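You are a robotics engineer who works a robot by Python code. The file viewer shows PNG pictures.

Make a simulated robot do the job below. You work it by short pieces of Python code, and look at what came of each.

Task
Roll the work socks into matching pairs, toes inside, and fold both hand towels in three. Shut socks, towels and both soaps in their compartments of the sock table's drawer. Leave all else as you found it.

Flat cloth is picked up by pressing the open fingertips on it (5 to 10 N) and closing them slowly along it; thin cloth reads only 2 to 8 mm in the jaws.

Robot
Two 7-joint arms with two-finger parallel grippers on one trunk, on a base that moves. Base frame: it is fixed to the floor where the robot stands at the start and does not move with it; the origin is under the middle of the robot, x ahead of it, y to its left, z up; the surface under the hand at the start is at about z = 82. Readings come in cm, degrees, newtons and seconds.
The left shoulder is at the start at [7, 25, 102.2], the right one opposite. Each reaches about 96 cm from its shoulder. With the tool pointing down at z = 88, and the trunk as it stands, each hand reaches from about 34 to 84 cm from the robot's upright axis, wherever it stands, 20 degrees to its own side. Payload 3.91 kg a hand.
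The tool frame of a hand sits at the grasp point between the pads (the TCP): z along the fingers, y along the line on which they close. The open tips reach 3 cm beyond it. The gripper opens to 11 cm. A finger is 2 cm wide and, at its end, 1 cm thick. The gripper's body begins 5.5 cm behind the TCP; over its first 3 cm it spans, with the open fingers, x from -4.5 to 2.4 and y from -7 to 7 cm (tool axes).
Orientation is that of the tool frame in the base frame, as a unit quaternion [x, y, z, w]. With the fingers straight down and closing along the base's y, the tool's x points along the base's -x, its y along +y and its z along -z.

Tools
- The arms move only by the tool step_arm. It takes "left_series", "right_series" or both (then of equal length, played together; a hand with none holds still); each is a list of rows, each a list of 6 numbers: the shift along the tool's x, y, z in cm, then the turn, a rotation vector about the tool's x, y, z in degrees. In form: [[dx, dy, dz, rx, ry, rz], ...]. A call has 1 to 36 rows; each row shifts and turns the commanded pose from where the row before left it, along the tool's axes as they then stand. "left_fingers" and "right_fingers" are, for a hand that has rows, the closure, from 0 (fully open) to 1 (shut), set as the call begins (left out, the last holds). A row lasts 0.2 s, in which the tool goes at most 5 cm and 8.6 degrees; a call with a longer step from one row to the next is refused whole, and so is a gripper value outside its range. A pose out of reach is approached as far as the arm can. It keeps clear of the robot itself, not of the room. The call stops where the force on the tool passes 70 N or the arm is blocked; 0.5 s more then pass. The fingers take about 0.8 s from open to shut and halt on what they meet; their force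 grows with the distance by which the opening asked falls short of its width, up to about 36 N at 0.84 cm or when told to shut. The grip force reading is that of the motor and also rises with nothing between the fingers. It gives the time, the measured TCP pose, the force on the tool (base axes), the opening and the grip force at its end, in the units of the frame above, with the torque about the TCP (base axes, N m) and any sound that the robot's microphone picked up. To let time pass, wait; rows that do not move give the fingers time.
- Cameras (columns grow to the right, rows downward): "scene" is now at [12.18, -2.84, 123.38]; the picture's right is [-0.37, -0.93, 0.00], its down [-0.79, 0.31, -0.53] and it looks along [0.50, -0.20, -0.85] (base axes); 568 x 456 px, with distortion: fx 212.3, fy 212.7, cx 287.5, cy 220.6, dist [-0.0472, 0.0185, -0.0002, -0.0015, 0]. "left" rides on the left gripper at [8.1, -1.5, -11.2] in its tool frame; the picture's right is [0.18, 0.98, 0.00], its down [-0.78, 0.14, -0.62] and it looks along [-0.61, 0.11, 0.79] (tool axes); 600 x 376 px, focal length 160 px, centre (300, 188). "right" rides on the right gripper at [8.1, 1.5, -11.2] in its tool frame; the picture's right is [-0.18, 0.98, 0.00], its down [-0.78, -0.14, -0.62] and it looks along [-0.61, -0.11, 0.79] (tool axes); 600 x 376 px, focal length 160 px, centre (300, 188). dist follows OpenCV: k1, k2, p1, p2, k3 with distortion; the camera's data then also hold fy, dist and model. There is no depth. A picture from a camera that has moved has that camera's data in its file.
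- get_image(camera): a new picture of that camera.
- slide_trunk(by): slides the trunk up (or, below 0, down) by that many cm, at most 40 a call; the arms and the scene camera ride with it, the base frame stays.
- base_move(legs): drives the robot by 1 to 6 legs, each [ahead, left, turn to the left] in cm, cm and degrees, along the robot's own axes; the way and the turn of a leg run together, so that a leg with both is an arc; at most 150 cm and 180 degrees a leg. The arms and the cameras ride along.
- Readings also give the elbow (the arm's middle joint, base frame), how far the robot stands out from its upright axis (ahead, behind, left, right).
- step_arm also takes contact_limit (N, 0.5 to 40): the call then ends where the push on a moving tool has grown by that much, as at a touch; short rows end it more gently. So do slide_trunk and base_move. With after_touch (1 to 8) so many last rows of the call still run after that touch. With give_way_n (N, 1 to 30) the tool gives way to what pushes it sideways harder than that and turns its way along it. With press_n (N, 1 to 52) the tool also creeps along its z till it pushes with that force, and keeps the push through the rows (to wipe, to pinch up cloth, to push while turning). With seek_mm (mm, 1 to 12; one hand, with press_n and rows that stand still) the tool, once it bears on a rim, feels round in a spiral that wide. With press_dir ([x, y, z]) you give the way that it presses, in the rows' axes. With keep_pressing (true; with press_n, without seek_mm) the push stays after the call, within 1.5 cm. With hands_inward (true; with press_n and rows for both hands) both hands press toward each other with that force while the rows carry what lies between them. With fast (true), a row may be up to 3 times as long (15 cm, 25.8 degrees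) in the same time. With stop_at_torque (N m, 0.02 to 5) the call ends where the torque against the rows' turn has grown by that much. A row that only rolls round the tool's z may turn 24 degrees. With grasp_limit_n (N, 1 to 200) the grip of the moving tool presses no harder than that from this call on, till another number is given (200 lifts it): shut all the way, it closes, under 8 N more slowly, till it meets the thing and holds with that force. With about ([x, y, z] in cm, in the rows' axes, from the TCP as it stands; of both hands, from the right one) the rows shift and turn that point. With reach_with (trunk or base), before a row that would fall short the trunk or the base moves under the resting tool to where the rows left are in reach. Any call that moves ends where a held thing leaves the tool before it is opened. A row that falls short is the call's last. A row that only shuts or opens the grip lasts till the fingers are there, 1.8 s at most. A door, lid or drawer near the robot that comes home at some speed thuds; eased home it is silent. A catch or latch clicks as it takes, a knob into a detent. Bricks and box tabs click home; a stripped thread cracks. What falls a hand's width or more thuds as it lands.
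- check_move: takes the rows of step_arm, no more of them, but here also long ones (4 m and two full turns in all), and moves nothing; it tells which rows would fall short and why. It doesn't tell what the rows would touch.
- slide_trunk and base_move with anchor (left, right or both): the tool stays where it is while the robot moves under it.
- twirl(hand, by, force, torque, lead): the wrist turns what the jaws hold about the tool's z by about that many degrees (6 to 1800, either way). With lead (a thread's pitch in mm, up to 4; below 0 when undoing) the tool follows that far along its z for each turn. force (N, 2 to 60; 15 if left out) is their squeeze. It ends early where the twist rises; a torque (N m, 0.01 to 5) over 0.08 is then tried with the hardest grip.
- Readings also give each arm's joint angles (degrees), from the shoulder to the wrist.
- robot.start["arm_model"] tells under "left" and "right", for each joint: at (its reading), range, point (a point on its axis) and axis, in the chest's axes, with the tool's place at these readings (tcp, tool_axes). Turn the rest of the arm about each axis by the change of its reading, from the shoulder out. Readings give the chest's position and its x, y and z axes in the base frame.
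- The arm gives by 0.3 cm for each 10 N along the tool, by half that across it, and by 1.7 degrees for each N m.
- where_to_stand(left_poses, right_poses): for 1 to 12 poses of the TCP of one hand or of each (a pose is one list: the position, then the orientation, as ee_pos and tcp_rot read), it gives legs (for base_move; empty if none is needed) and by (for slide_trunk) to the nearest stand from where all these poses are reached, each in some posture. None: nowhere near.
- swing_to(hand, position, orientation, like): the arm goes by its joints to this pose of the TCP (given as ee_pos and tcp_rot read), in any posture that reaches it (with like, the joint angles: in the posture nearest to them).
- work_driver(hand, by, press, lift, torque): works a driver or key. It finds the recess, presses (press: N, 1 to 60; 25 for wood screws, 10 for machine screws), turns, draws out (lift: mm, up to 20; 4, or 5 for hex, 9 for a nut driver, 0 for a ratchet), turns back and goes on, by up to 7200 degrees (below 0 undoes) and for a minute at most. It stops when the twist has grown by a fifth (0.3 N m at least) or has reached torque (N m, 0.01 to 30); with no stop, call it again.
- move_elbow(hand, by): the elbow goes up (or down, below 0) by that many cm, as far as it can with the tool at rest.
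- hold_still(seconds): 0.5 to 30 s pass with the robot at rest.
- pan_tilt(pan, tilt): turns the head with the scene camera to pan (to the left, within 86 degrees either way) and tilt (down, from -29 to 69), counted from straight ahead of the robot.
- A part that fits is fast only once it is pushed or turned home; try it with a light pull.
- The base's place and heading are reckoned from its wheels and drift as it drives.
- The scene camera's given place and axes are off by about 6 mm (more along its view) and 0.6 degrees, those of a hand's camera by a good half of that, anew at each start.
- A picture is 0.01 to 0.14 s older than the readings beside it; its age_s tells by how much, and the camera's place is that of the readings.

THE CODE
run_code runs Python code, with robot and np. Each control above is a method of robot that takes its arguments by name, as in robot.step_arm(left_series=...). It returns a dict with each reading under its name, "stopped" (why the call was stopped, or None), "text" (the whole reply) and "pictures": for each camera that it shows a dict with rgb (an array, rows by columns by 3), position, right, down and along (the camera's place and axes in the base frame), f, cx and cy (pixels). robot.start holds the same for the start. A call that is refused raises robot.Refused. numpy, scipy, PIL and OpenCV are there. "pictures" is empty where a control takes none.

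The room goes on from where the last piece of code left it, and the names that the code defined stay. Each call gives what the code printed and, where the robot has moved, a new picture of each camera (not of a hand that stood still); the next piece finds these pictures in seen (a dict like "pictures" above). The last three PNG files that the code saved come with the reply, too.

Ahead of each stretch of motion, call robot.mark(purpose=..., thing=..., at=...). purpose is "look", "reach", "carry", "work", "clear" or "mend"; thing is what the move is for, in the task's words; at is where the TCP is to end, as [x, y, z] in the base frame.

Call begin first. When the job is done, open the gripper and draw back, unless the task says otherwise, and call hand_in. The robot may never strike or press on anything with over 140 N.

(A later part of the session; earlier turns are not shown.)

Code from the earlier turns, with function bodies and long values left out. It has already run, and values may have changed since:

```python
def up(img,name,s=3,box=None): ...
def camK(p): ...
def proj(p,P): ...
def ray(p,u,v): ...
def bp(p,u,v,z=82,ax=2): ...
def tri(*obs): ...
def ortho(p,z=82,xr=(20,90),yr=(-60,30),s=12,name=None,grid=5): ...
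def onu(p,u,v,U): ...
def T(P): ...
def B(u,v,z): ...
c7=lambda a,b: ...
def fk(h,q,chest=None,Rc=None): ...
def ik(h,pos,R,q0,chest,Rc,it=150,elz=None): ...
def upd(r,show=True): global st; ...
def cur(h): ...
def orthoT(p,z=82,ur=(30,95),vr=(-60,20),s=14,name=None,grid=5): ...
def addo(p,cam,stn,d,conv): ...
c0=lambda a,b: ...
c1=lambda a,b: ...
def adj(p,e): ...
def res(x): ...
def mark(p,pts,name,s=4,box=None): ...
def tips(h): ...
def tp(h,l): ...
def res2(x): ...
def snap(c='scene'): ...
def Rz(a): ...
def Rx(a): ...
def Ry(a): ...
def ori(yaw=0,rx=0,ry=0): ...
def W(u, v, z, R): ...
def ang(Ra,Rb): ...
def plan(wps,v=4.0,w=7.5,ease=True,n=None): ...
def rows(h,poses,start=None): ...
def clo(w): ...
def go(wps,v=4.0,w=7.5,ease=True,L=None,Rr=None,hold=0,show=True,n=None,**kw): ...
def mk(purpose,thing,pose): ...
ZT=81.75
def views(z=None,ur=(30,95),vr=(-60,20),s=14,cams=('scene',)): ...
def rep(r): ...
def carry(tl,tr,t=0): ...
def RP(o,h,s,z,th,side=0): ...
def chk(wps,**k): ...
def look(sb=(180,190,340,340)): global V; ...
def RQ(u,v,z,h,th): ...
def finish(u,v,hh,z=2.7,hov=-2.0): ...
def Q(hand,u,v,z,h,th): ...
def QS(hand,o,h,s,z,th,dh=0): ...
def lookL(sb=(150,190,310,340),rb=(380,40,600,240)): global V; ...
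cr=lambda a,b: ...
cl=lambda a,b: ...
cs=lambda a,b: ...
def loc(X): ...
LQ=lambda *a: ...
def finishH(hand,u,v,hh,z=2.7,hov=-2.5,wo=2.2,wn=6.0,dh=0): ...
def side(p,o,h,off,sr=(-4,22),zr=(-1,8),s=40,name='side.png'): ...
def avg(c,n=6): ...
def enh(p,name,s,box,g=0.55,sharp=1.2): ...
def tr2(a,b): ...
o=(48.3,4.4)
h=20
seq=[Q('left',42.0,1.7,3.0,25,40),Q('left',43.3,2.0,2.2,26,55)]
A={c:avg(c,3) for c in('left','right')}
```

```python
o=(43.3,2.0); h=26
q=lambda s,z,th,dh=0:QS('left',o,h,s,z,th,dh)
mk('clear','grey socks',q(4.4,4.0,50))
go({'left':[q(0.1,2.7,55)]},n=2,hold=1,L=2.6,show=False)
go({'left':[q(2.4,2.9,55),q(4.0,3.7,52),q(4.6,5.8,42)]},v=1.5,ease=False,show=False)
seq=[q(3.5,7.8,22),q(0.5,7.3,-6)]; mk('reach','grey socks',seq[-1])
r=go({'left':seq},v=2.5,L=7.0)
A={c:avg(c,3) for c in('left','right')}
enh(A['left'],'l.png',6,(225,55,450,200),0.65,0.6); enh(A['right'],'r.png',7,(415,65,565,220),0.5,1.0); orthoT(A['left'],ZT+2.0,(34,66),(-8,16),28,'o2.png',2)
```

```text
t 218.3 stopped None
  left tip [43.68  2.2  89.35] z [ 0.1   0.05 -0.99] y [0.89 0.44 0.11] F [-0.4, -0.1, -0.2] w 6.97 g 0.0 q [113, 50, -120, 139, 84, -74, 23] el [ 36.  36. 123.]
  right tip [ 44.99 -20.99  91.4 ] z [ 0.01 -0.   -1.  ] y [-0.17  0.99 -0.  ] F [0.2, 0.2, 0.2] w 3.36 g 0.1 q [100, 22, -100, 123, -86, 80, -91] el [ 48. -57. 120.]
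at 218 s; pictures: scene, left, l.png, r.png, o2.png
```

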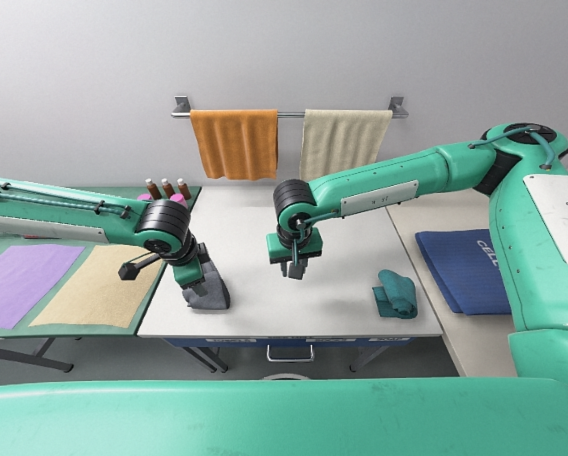

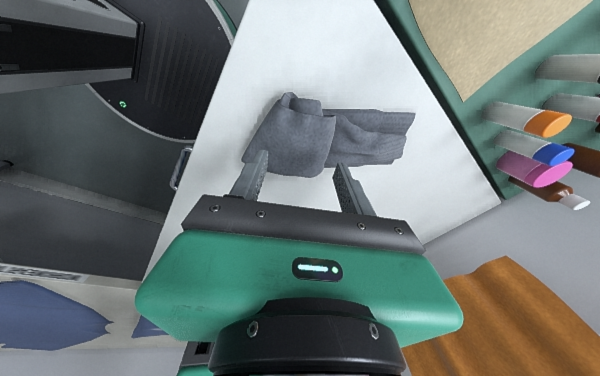

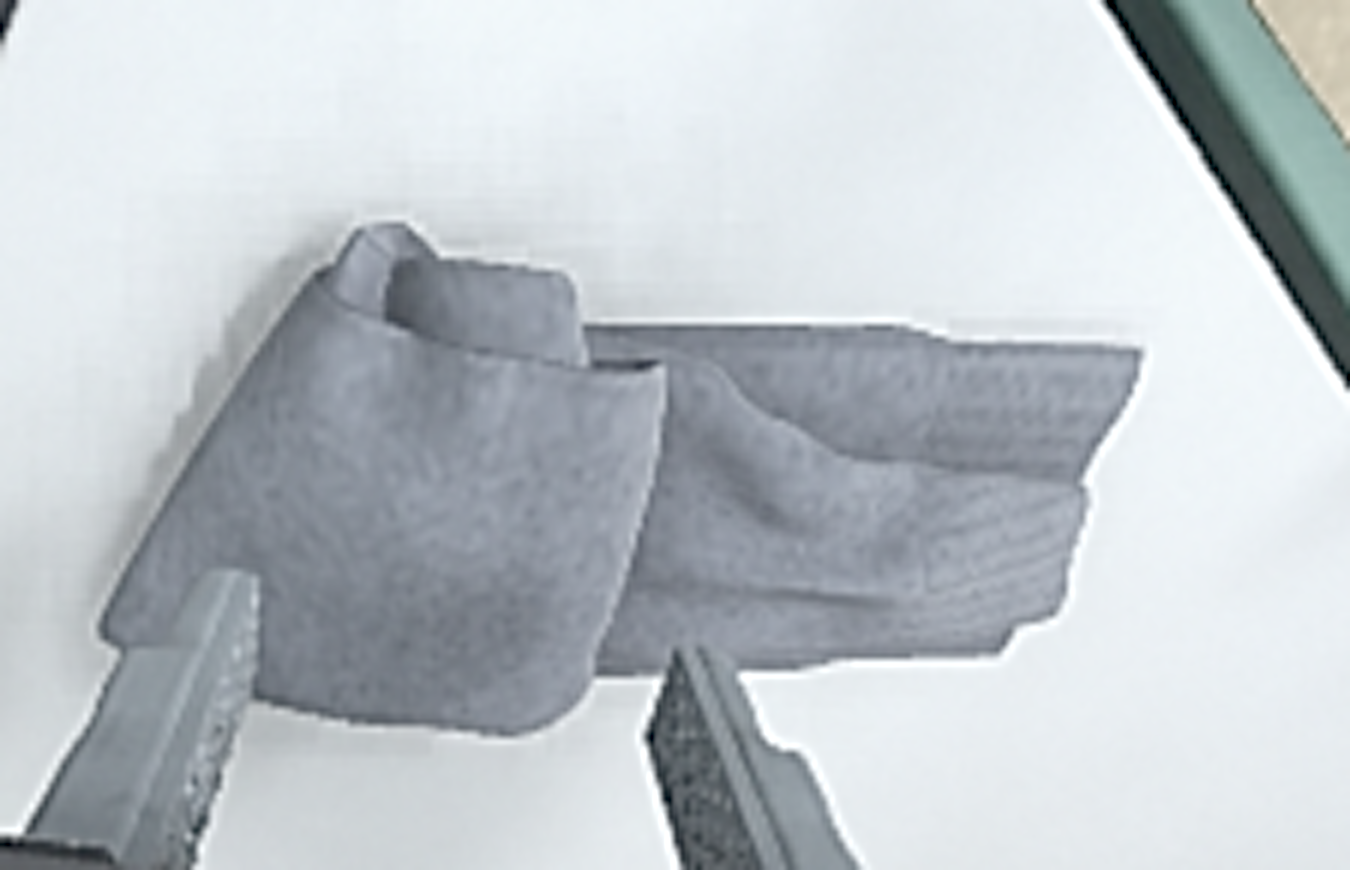

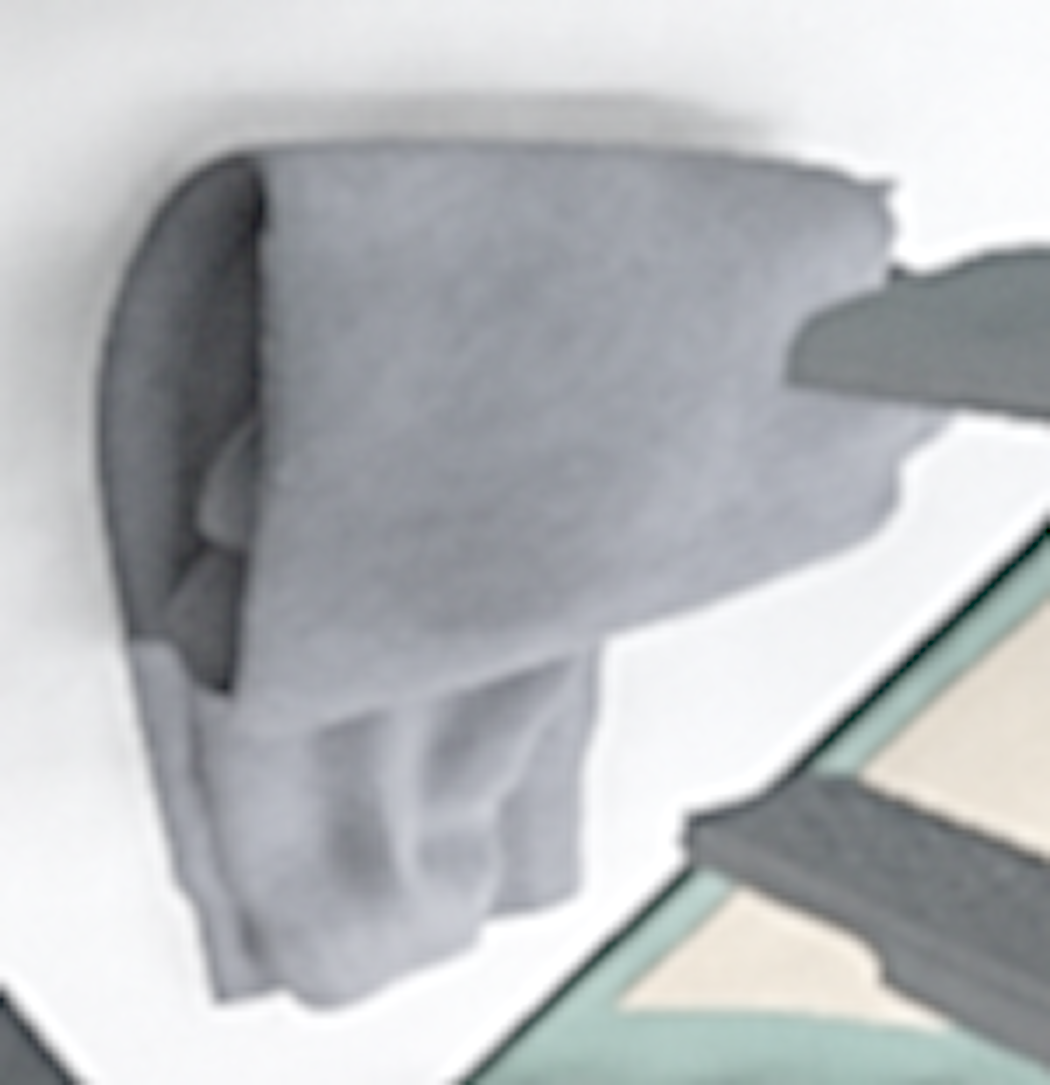

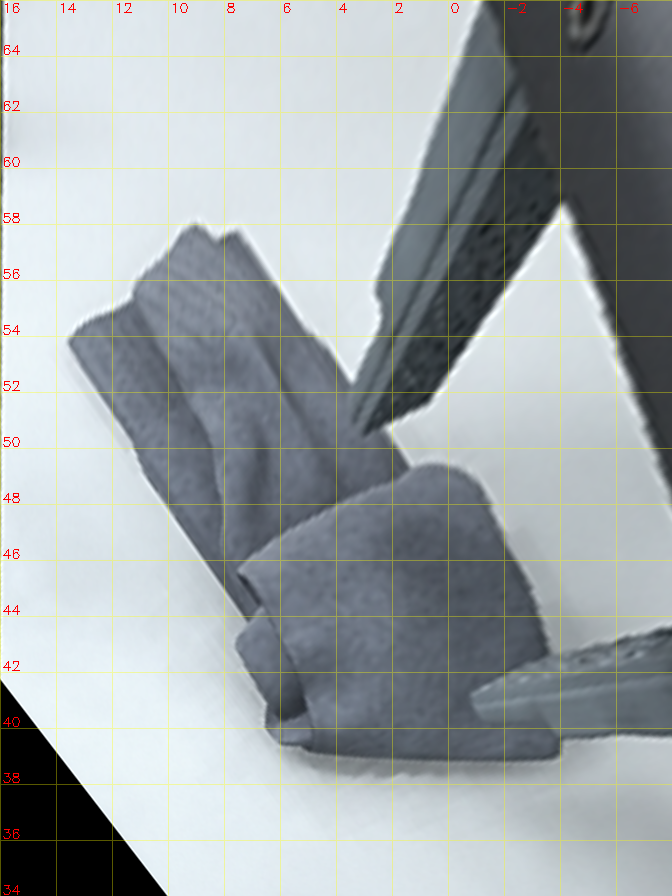

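```python
o=(47.8,3.6); h=28
q=lambda s,z,th,dh=0:QS('left',o,h,s,z,th,dh)
seq=[q(-2.3,5.0,-7),q(-2.2,1.8,-7)]
mk('reach','grey socks',seq[-1])
r=go({'left':seq},v=2.0,L=6.8)
def lk(lb=(225,65,450,215),rb=(415,65,565,220),n=3):
    global A
    A={c:avg(c,n) for c in('left','right')}
    enh(A['left'],'l.png',6,lb,0.65,0.6); enh(A['right'],'r.png',7,rb,0.5,1.0)
lk()
```

```text
t 219.5 stopped None
  left tip [45.86  2.43 83.83] z [ 0.1   0.06 -0.99] y [0.88 0.46 0.12] F [-0.4, -0.2, 3.3] w 6.95 g 0.1 q [107, 48, -124, 135, 76, -70, 25] el [ 38.  35. 121.]
  right tip [ 44.98 -20.97  91.41] z [ 0.01 -0.   -1.  ] y [-0.17  0.99 -0.  ] F [0.4, 0.4, 0.0] w 3.36 g 0.0 q [100, 22, -100, 123, -86, 80, -91] el [ 48. -57. 120.]
at 220 s; pictures: scene, left, l.png, r.png
```

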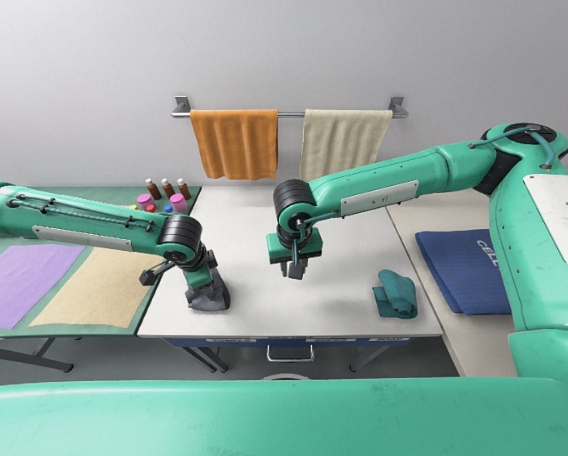

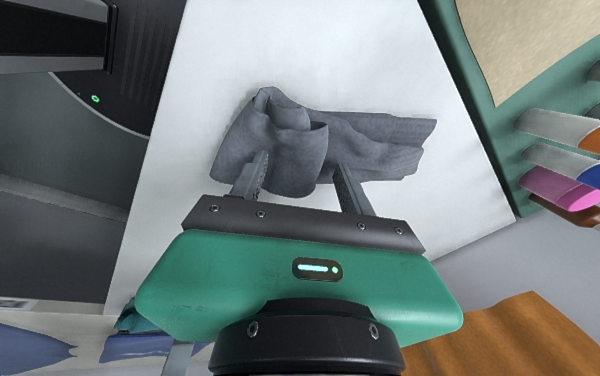

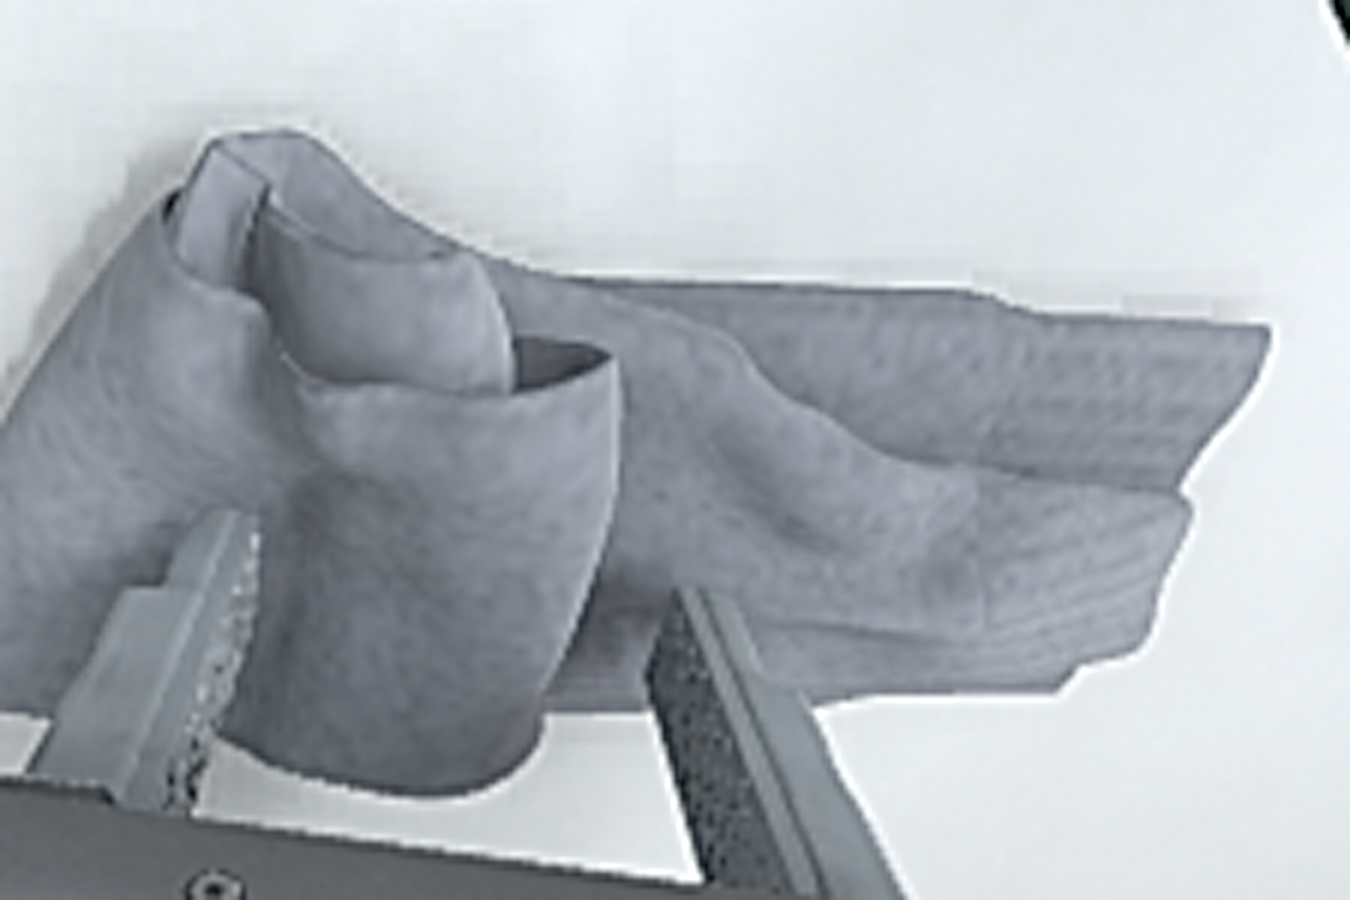

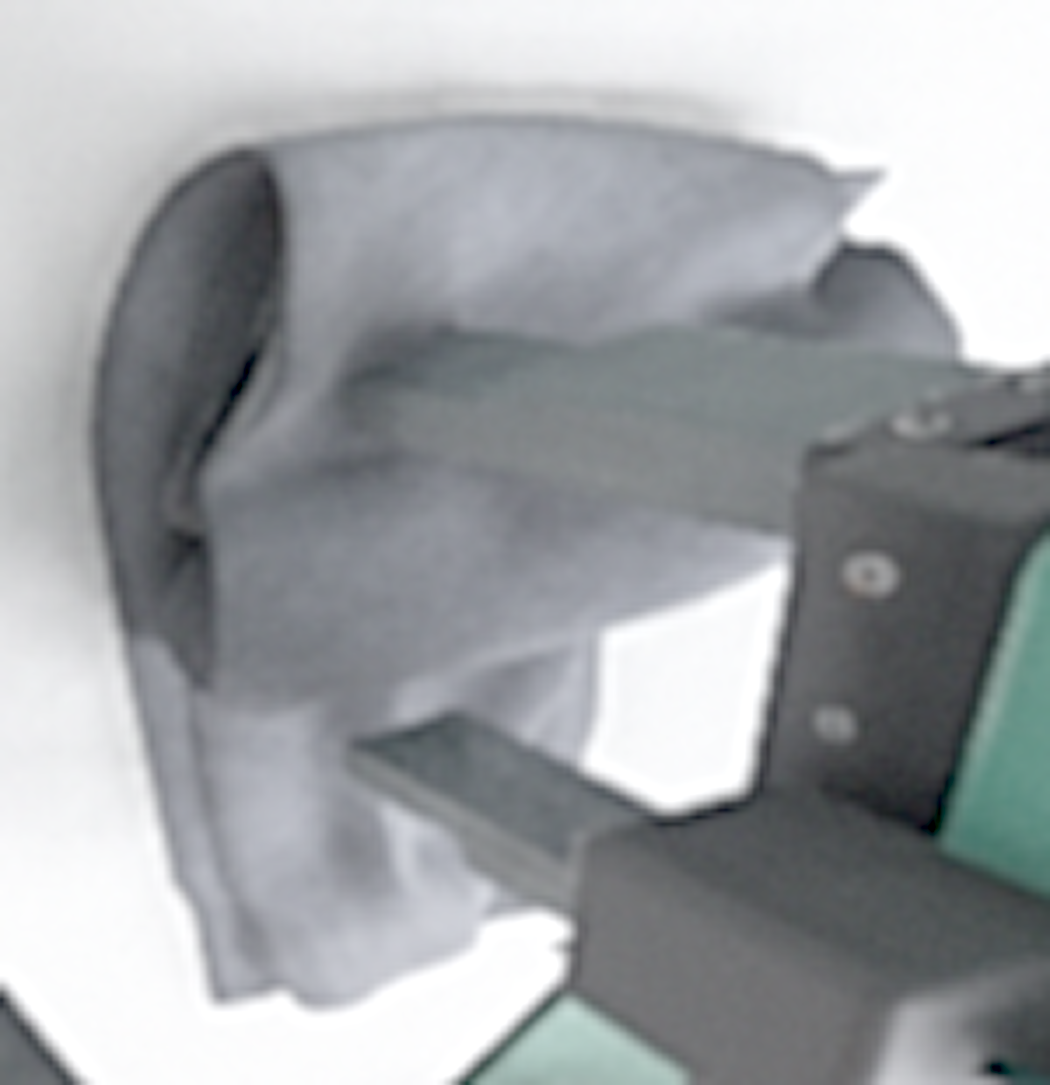

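```python
seq=[q(-2.4,3.0,-9),q(-3.3,2.9,-12),q(-3.25,2.0,-12)]
mk('reach','grey socks',seq[-1])
r=go({'left':seq},v=1.2,L=7.9)
lk((205,65,430,215))
```

```text
t 220.5 stopped None
  left tip [44.9   2.16 84.07] z [ 0.18  0.1  -0.98] y [0.86 0.46 0.21] F [0.1, -0.5, 2.3] w 7.85 g 0.0 q [106, 46, -125, 138, 69, -73, 33] el [ 39.  34. 121.]
  right tip [ 44.98 -20.97  91.41] z [ 0.01 -0.   -1.  ] y [-0.17  0.99 -0.  ] F [0.0, 0.2, 0.0] w 3.36 g 0.1 q [100, 22, -100, 123, -86, 80, -91] el [ 48. -57. 120.]
at 221 s; pictures: scene, left, l.png, r.png
```

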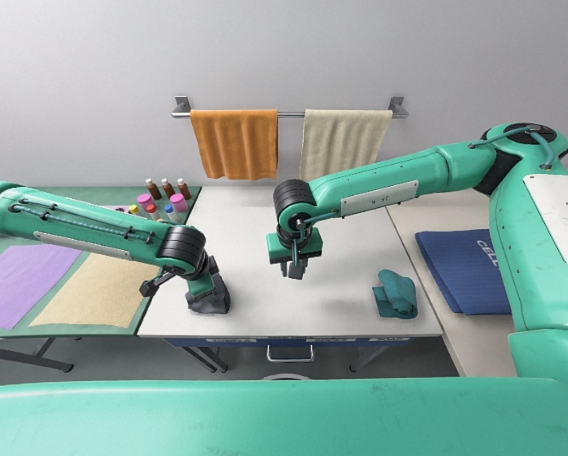

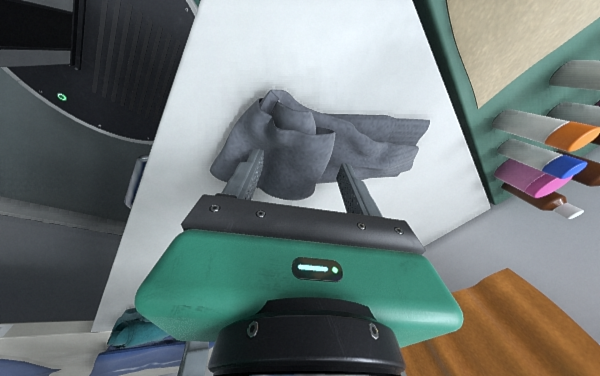

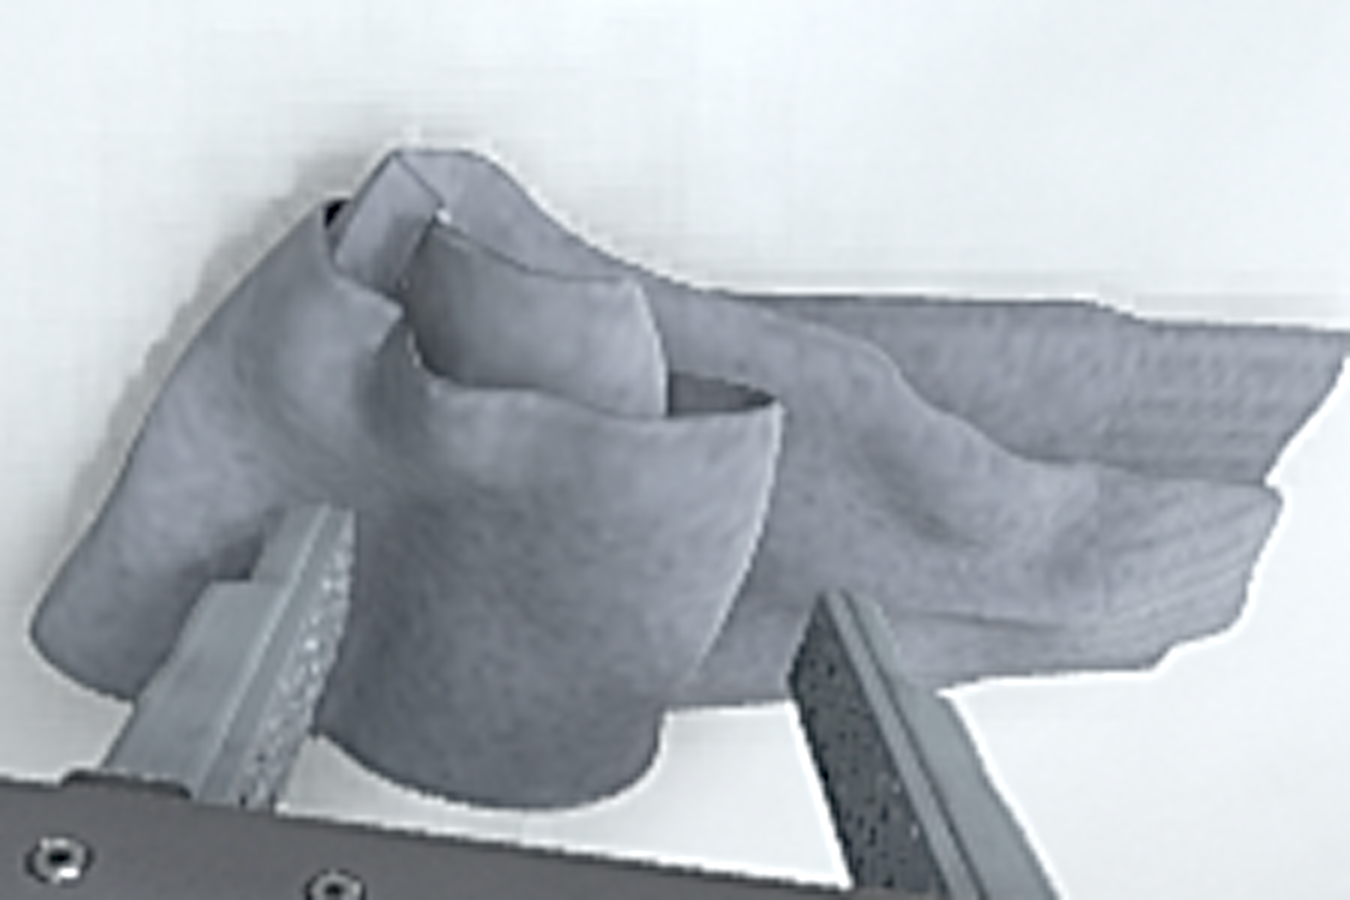

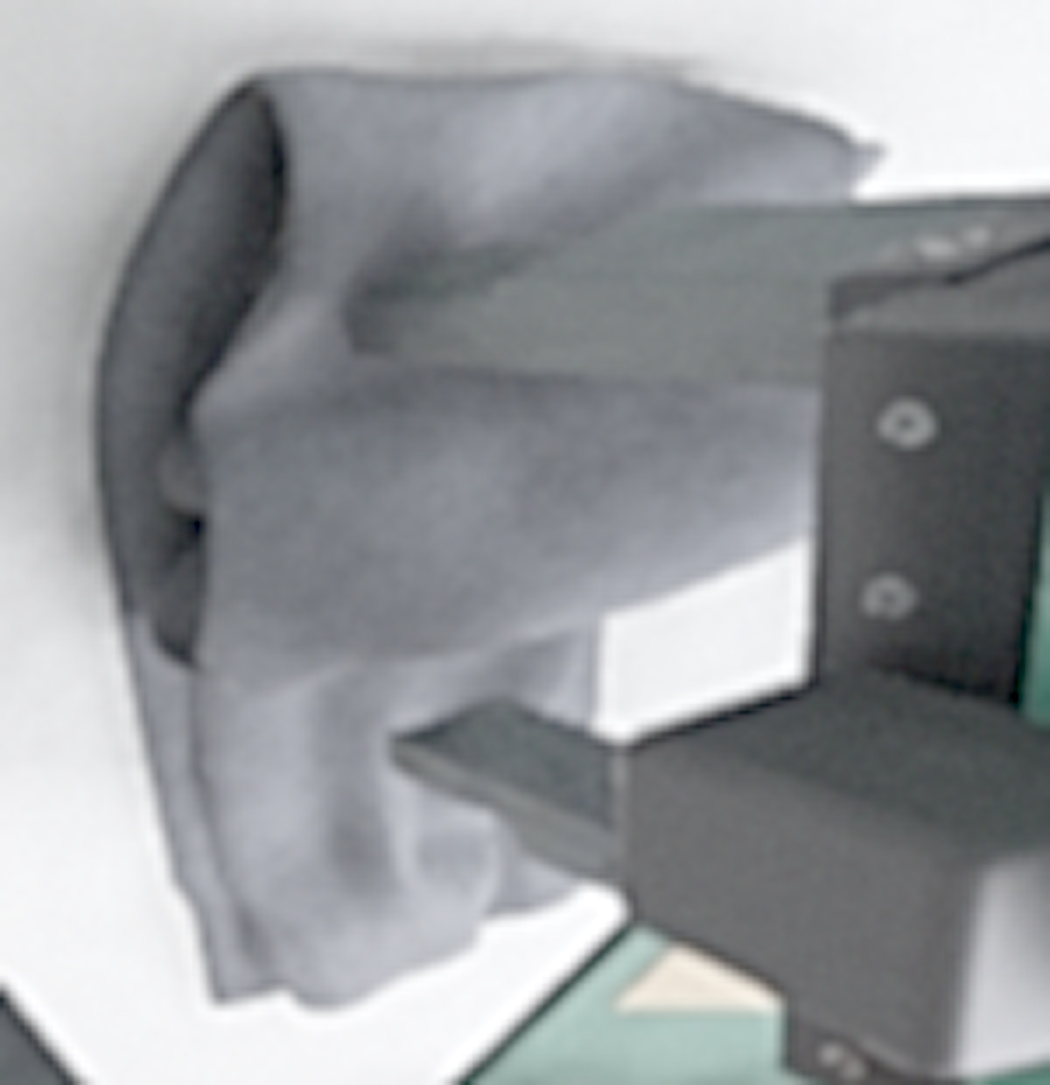

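```python
mk('reach','grey socks',q(-4.9,1.75,-13))
go({'left':[q(-3.6,3.3,-13),q(-4.9,3.7,-13)]},n=5,hold=1,L=4.6,show=False)
r=go({'left':[q(-4.95,1.75,-13)]},v=0.8)
lk((205,65,430,215))
```

```text
t 223.5 stopped None
  left tip [43.42  1.28 83.8 ] z [ 0.2   0.1  -0.97] y [0.86 0.46 0.22] F [-0.2, -0.2, 1.6] w 4.43 g 0.1 q [105, 44, -125, 141, 67, -74, 38] el [ 40.  33. 121.]
  right tip [ 44.98 -20.99  91.4 ] z [ 0.01 -0.   -1.  ] y [-0.17  0.99 -0.  ] F [0.4, 0.0, 0.1] w 3.36 g 0.0 q [100, 22, -100, 123, -86, 80, -91] el [ 48. -57. 120.]
at 224 s; pictures: scene, left, l.png, r.png
```

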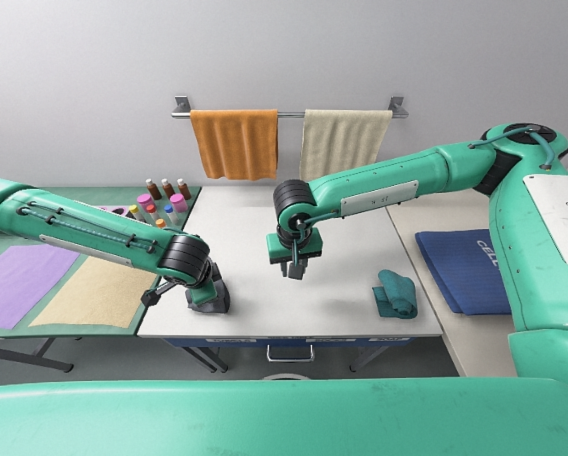

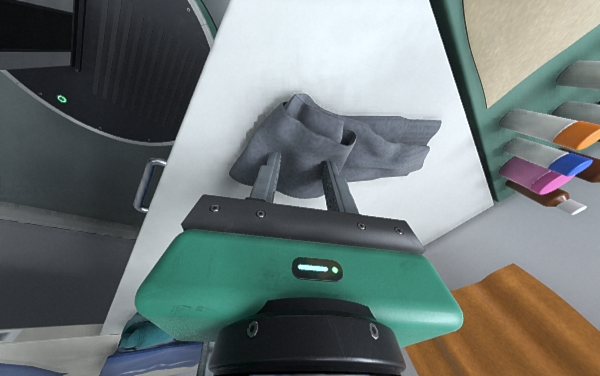

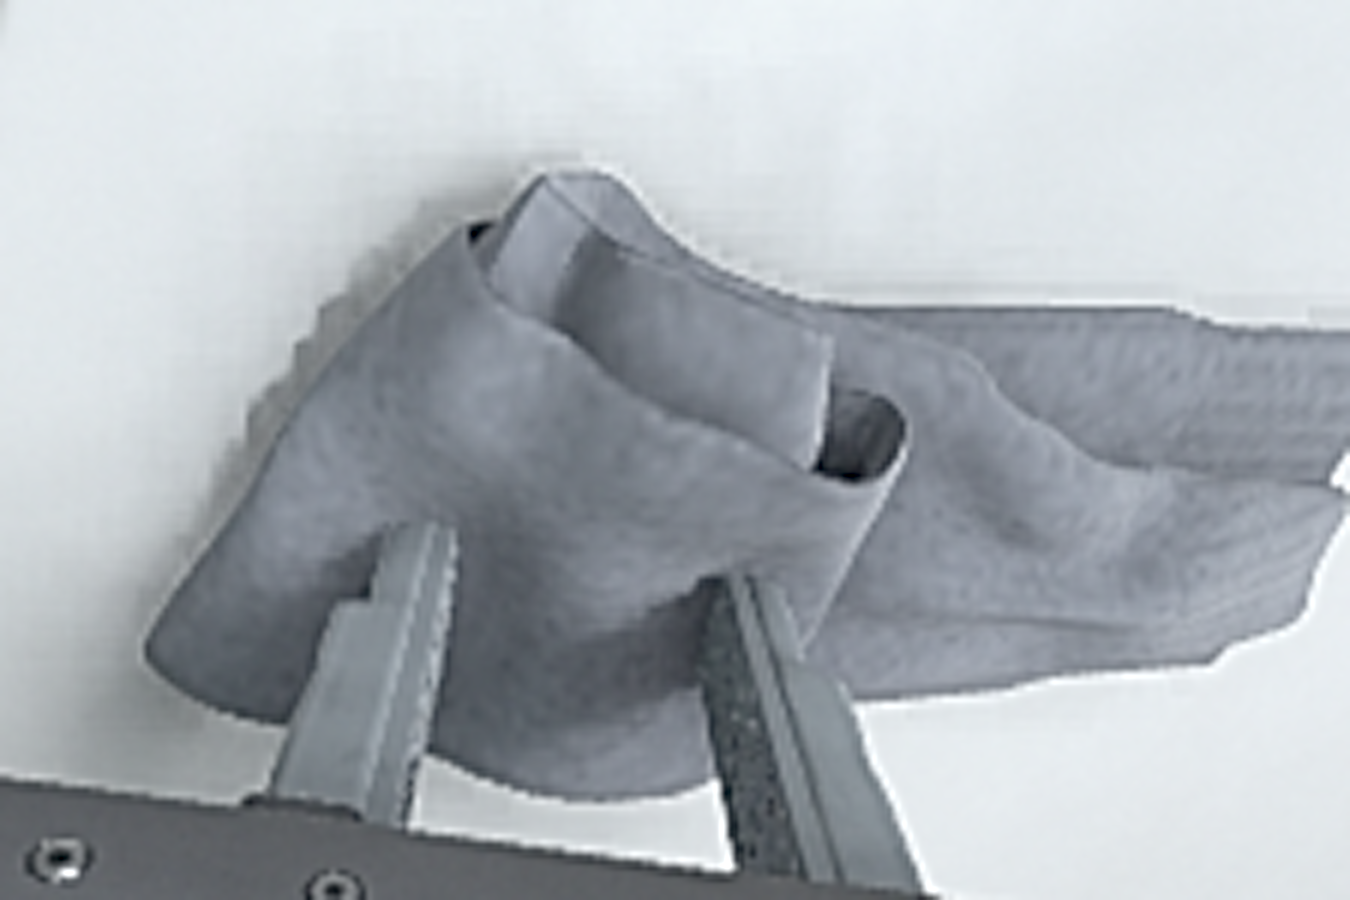

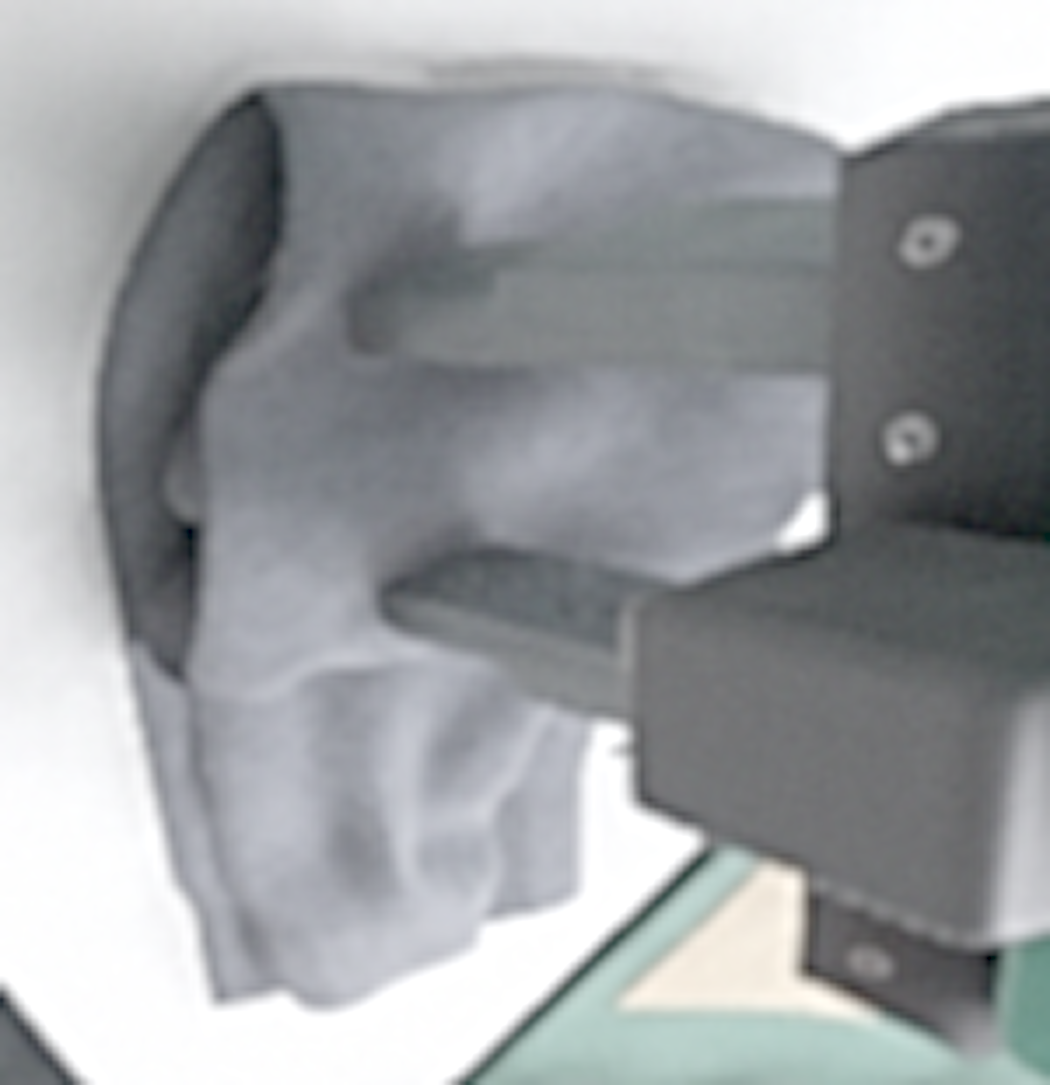

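```python
mk('work','grey socks',q(-4.0,1.5,-10))
r=go({'left':[q(-4.8,1.5,-11),q(-4.0,1.5,-10)]},n=7,hold=3,L=0,ease=False)
lk((205,65,430,215))
```

```text
t 226.0 stopped None
  left tip [44.27  1.74 83.55] z [ 0.15  0.08 -0.98] y [0.87 0.46 0.17] F [-0.4, -0.3, 3.0] w 1.18 g 11.2 q [106, 46, -125, 138, 70, -72, 33] el [ 39.  34. 120.]
  right tip [ 44.97 -20.98  91.41] z [ 0.01 -0.   -1.  ] y [-0.17  0.99 -0.  ] F [0.3, 0.1, 0.3] w 3.36 g 0.1 q [100, 22, -100, 123, -86, 80, -91] el [ 48. -57. 120.]
at 226 s; pictures: scene, left, l.png, r.png
```

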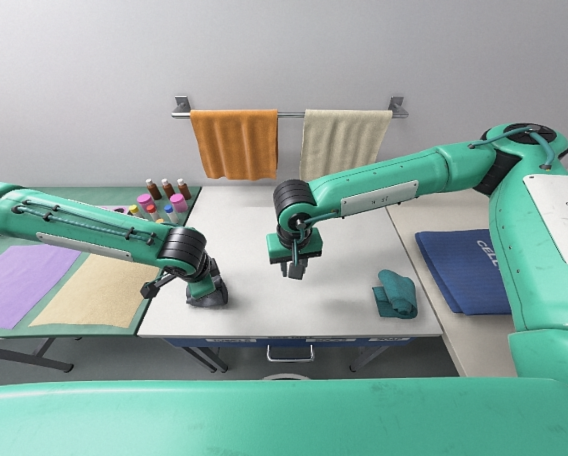

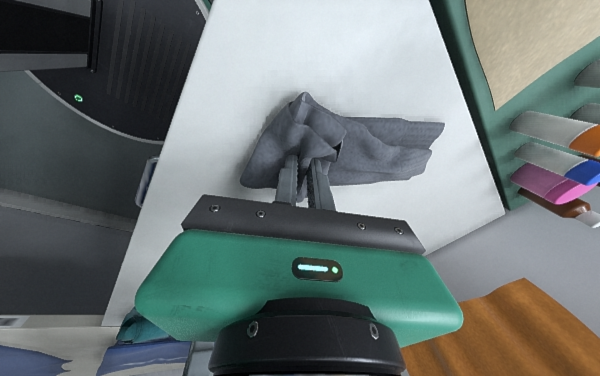

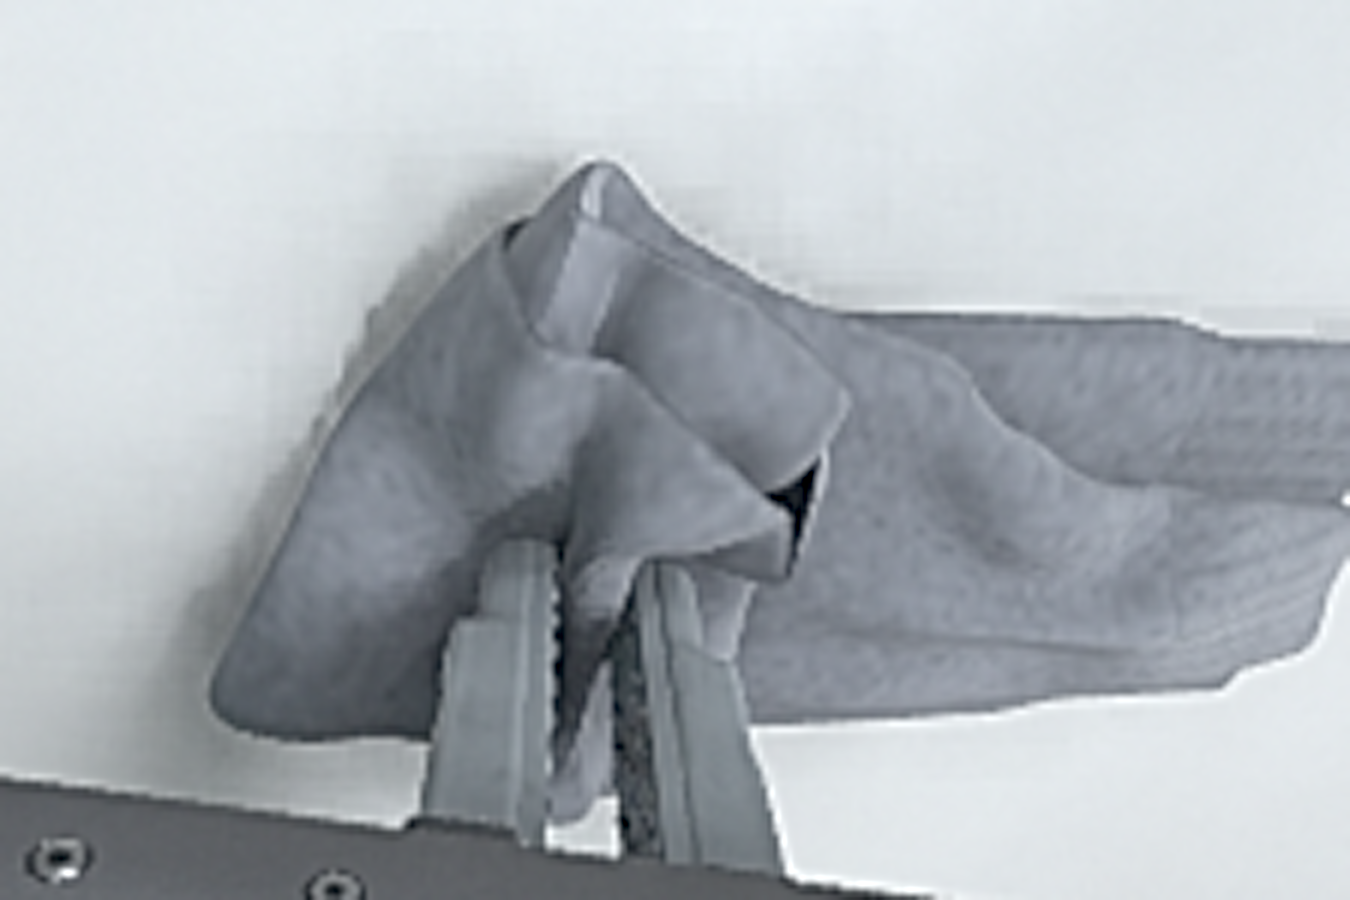

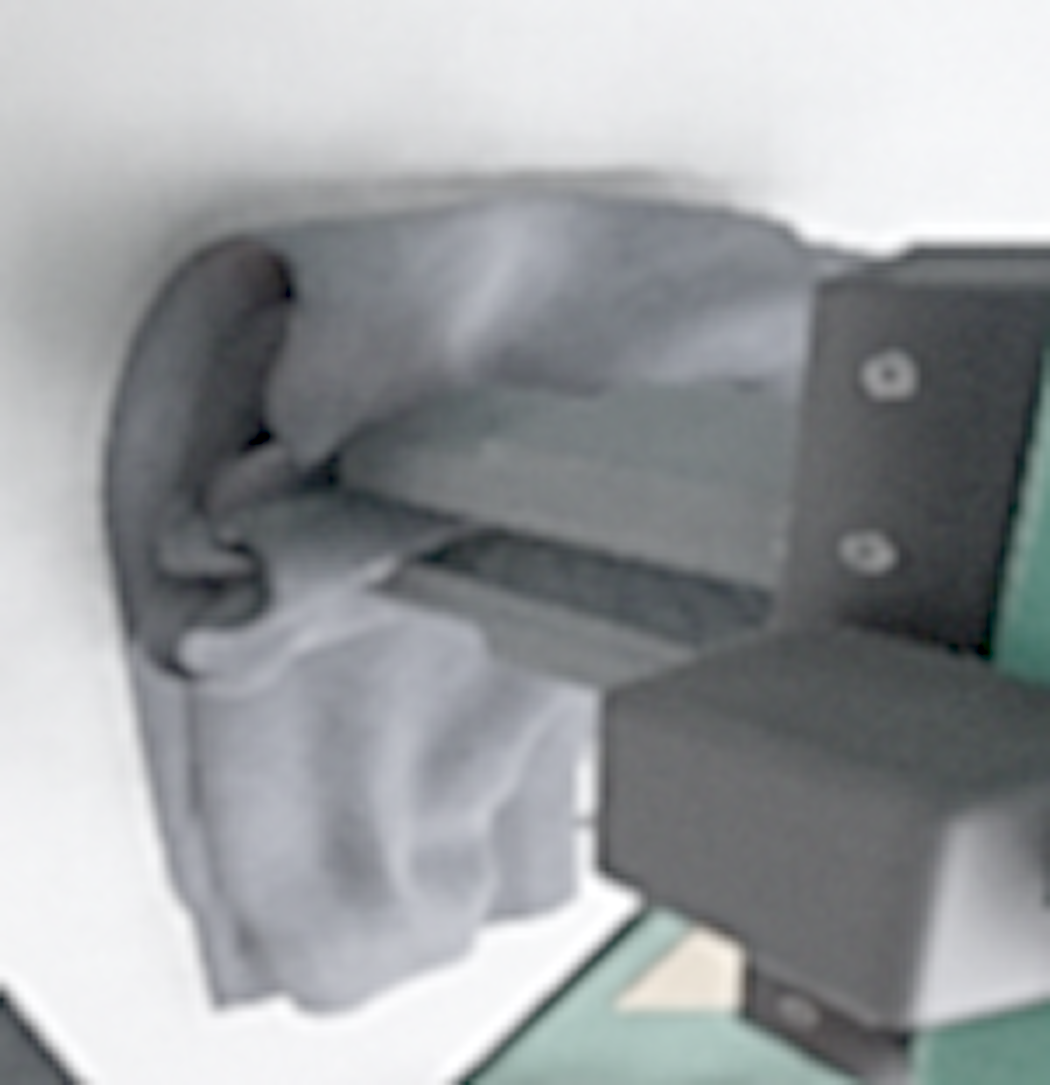

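```python
seq=[q(-4.6,3.6,2),q(-5.4,5.8,20),q(-5.0,6.3,40,2)]
mk('work','grey socks',seq[-1])
r=go({'left':seq},v=1.8,w=6.5)
lk((225,65,480,235),(425,45,585,200))
```

```text
t 228.4 stopped None
  left tip [43.35  1.26 88.2 ] z [-0.55 -0.32 -0.77] y [ 0.67  0.38 -0.64] F [-0.3, -0.5, 0.8] w 0.95 g 15.0 q [100, 54, -116, 115, 129, -76, -13] el [ 36.  37. 117.]
  right tip [ 44.98 -20.95  91.41] z [ 0.01 -0.   -1.  ] y [-0.17  0.99 -0.  ] F [0.0, 0.3, 0.2] w 3.36 g 0.0 q [100, 22, -100, 123, -86, 80, -91] el [ 48. -57. 120.]
at 229 s; pictures: scene, left, l.png, r.png
```

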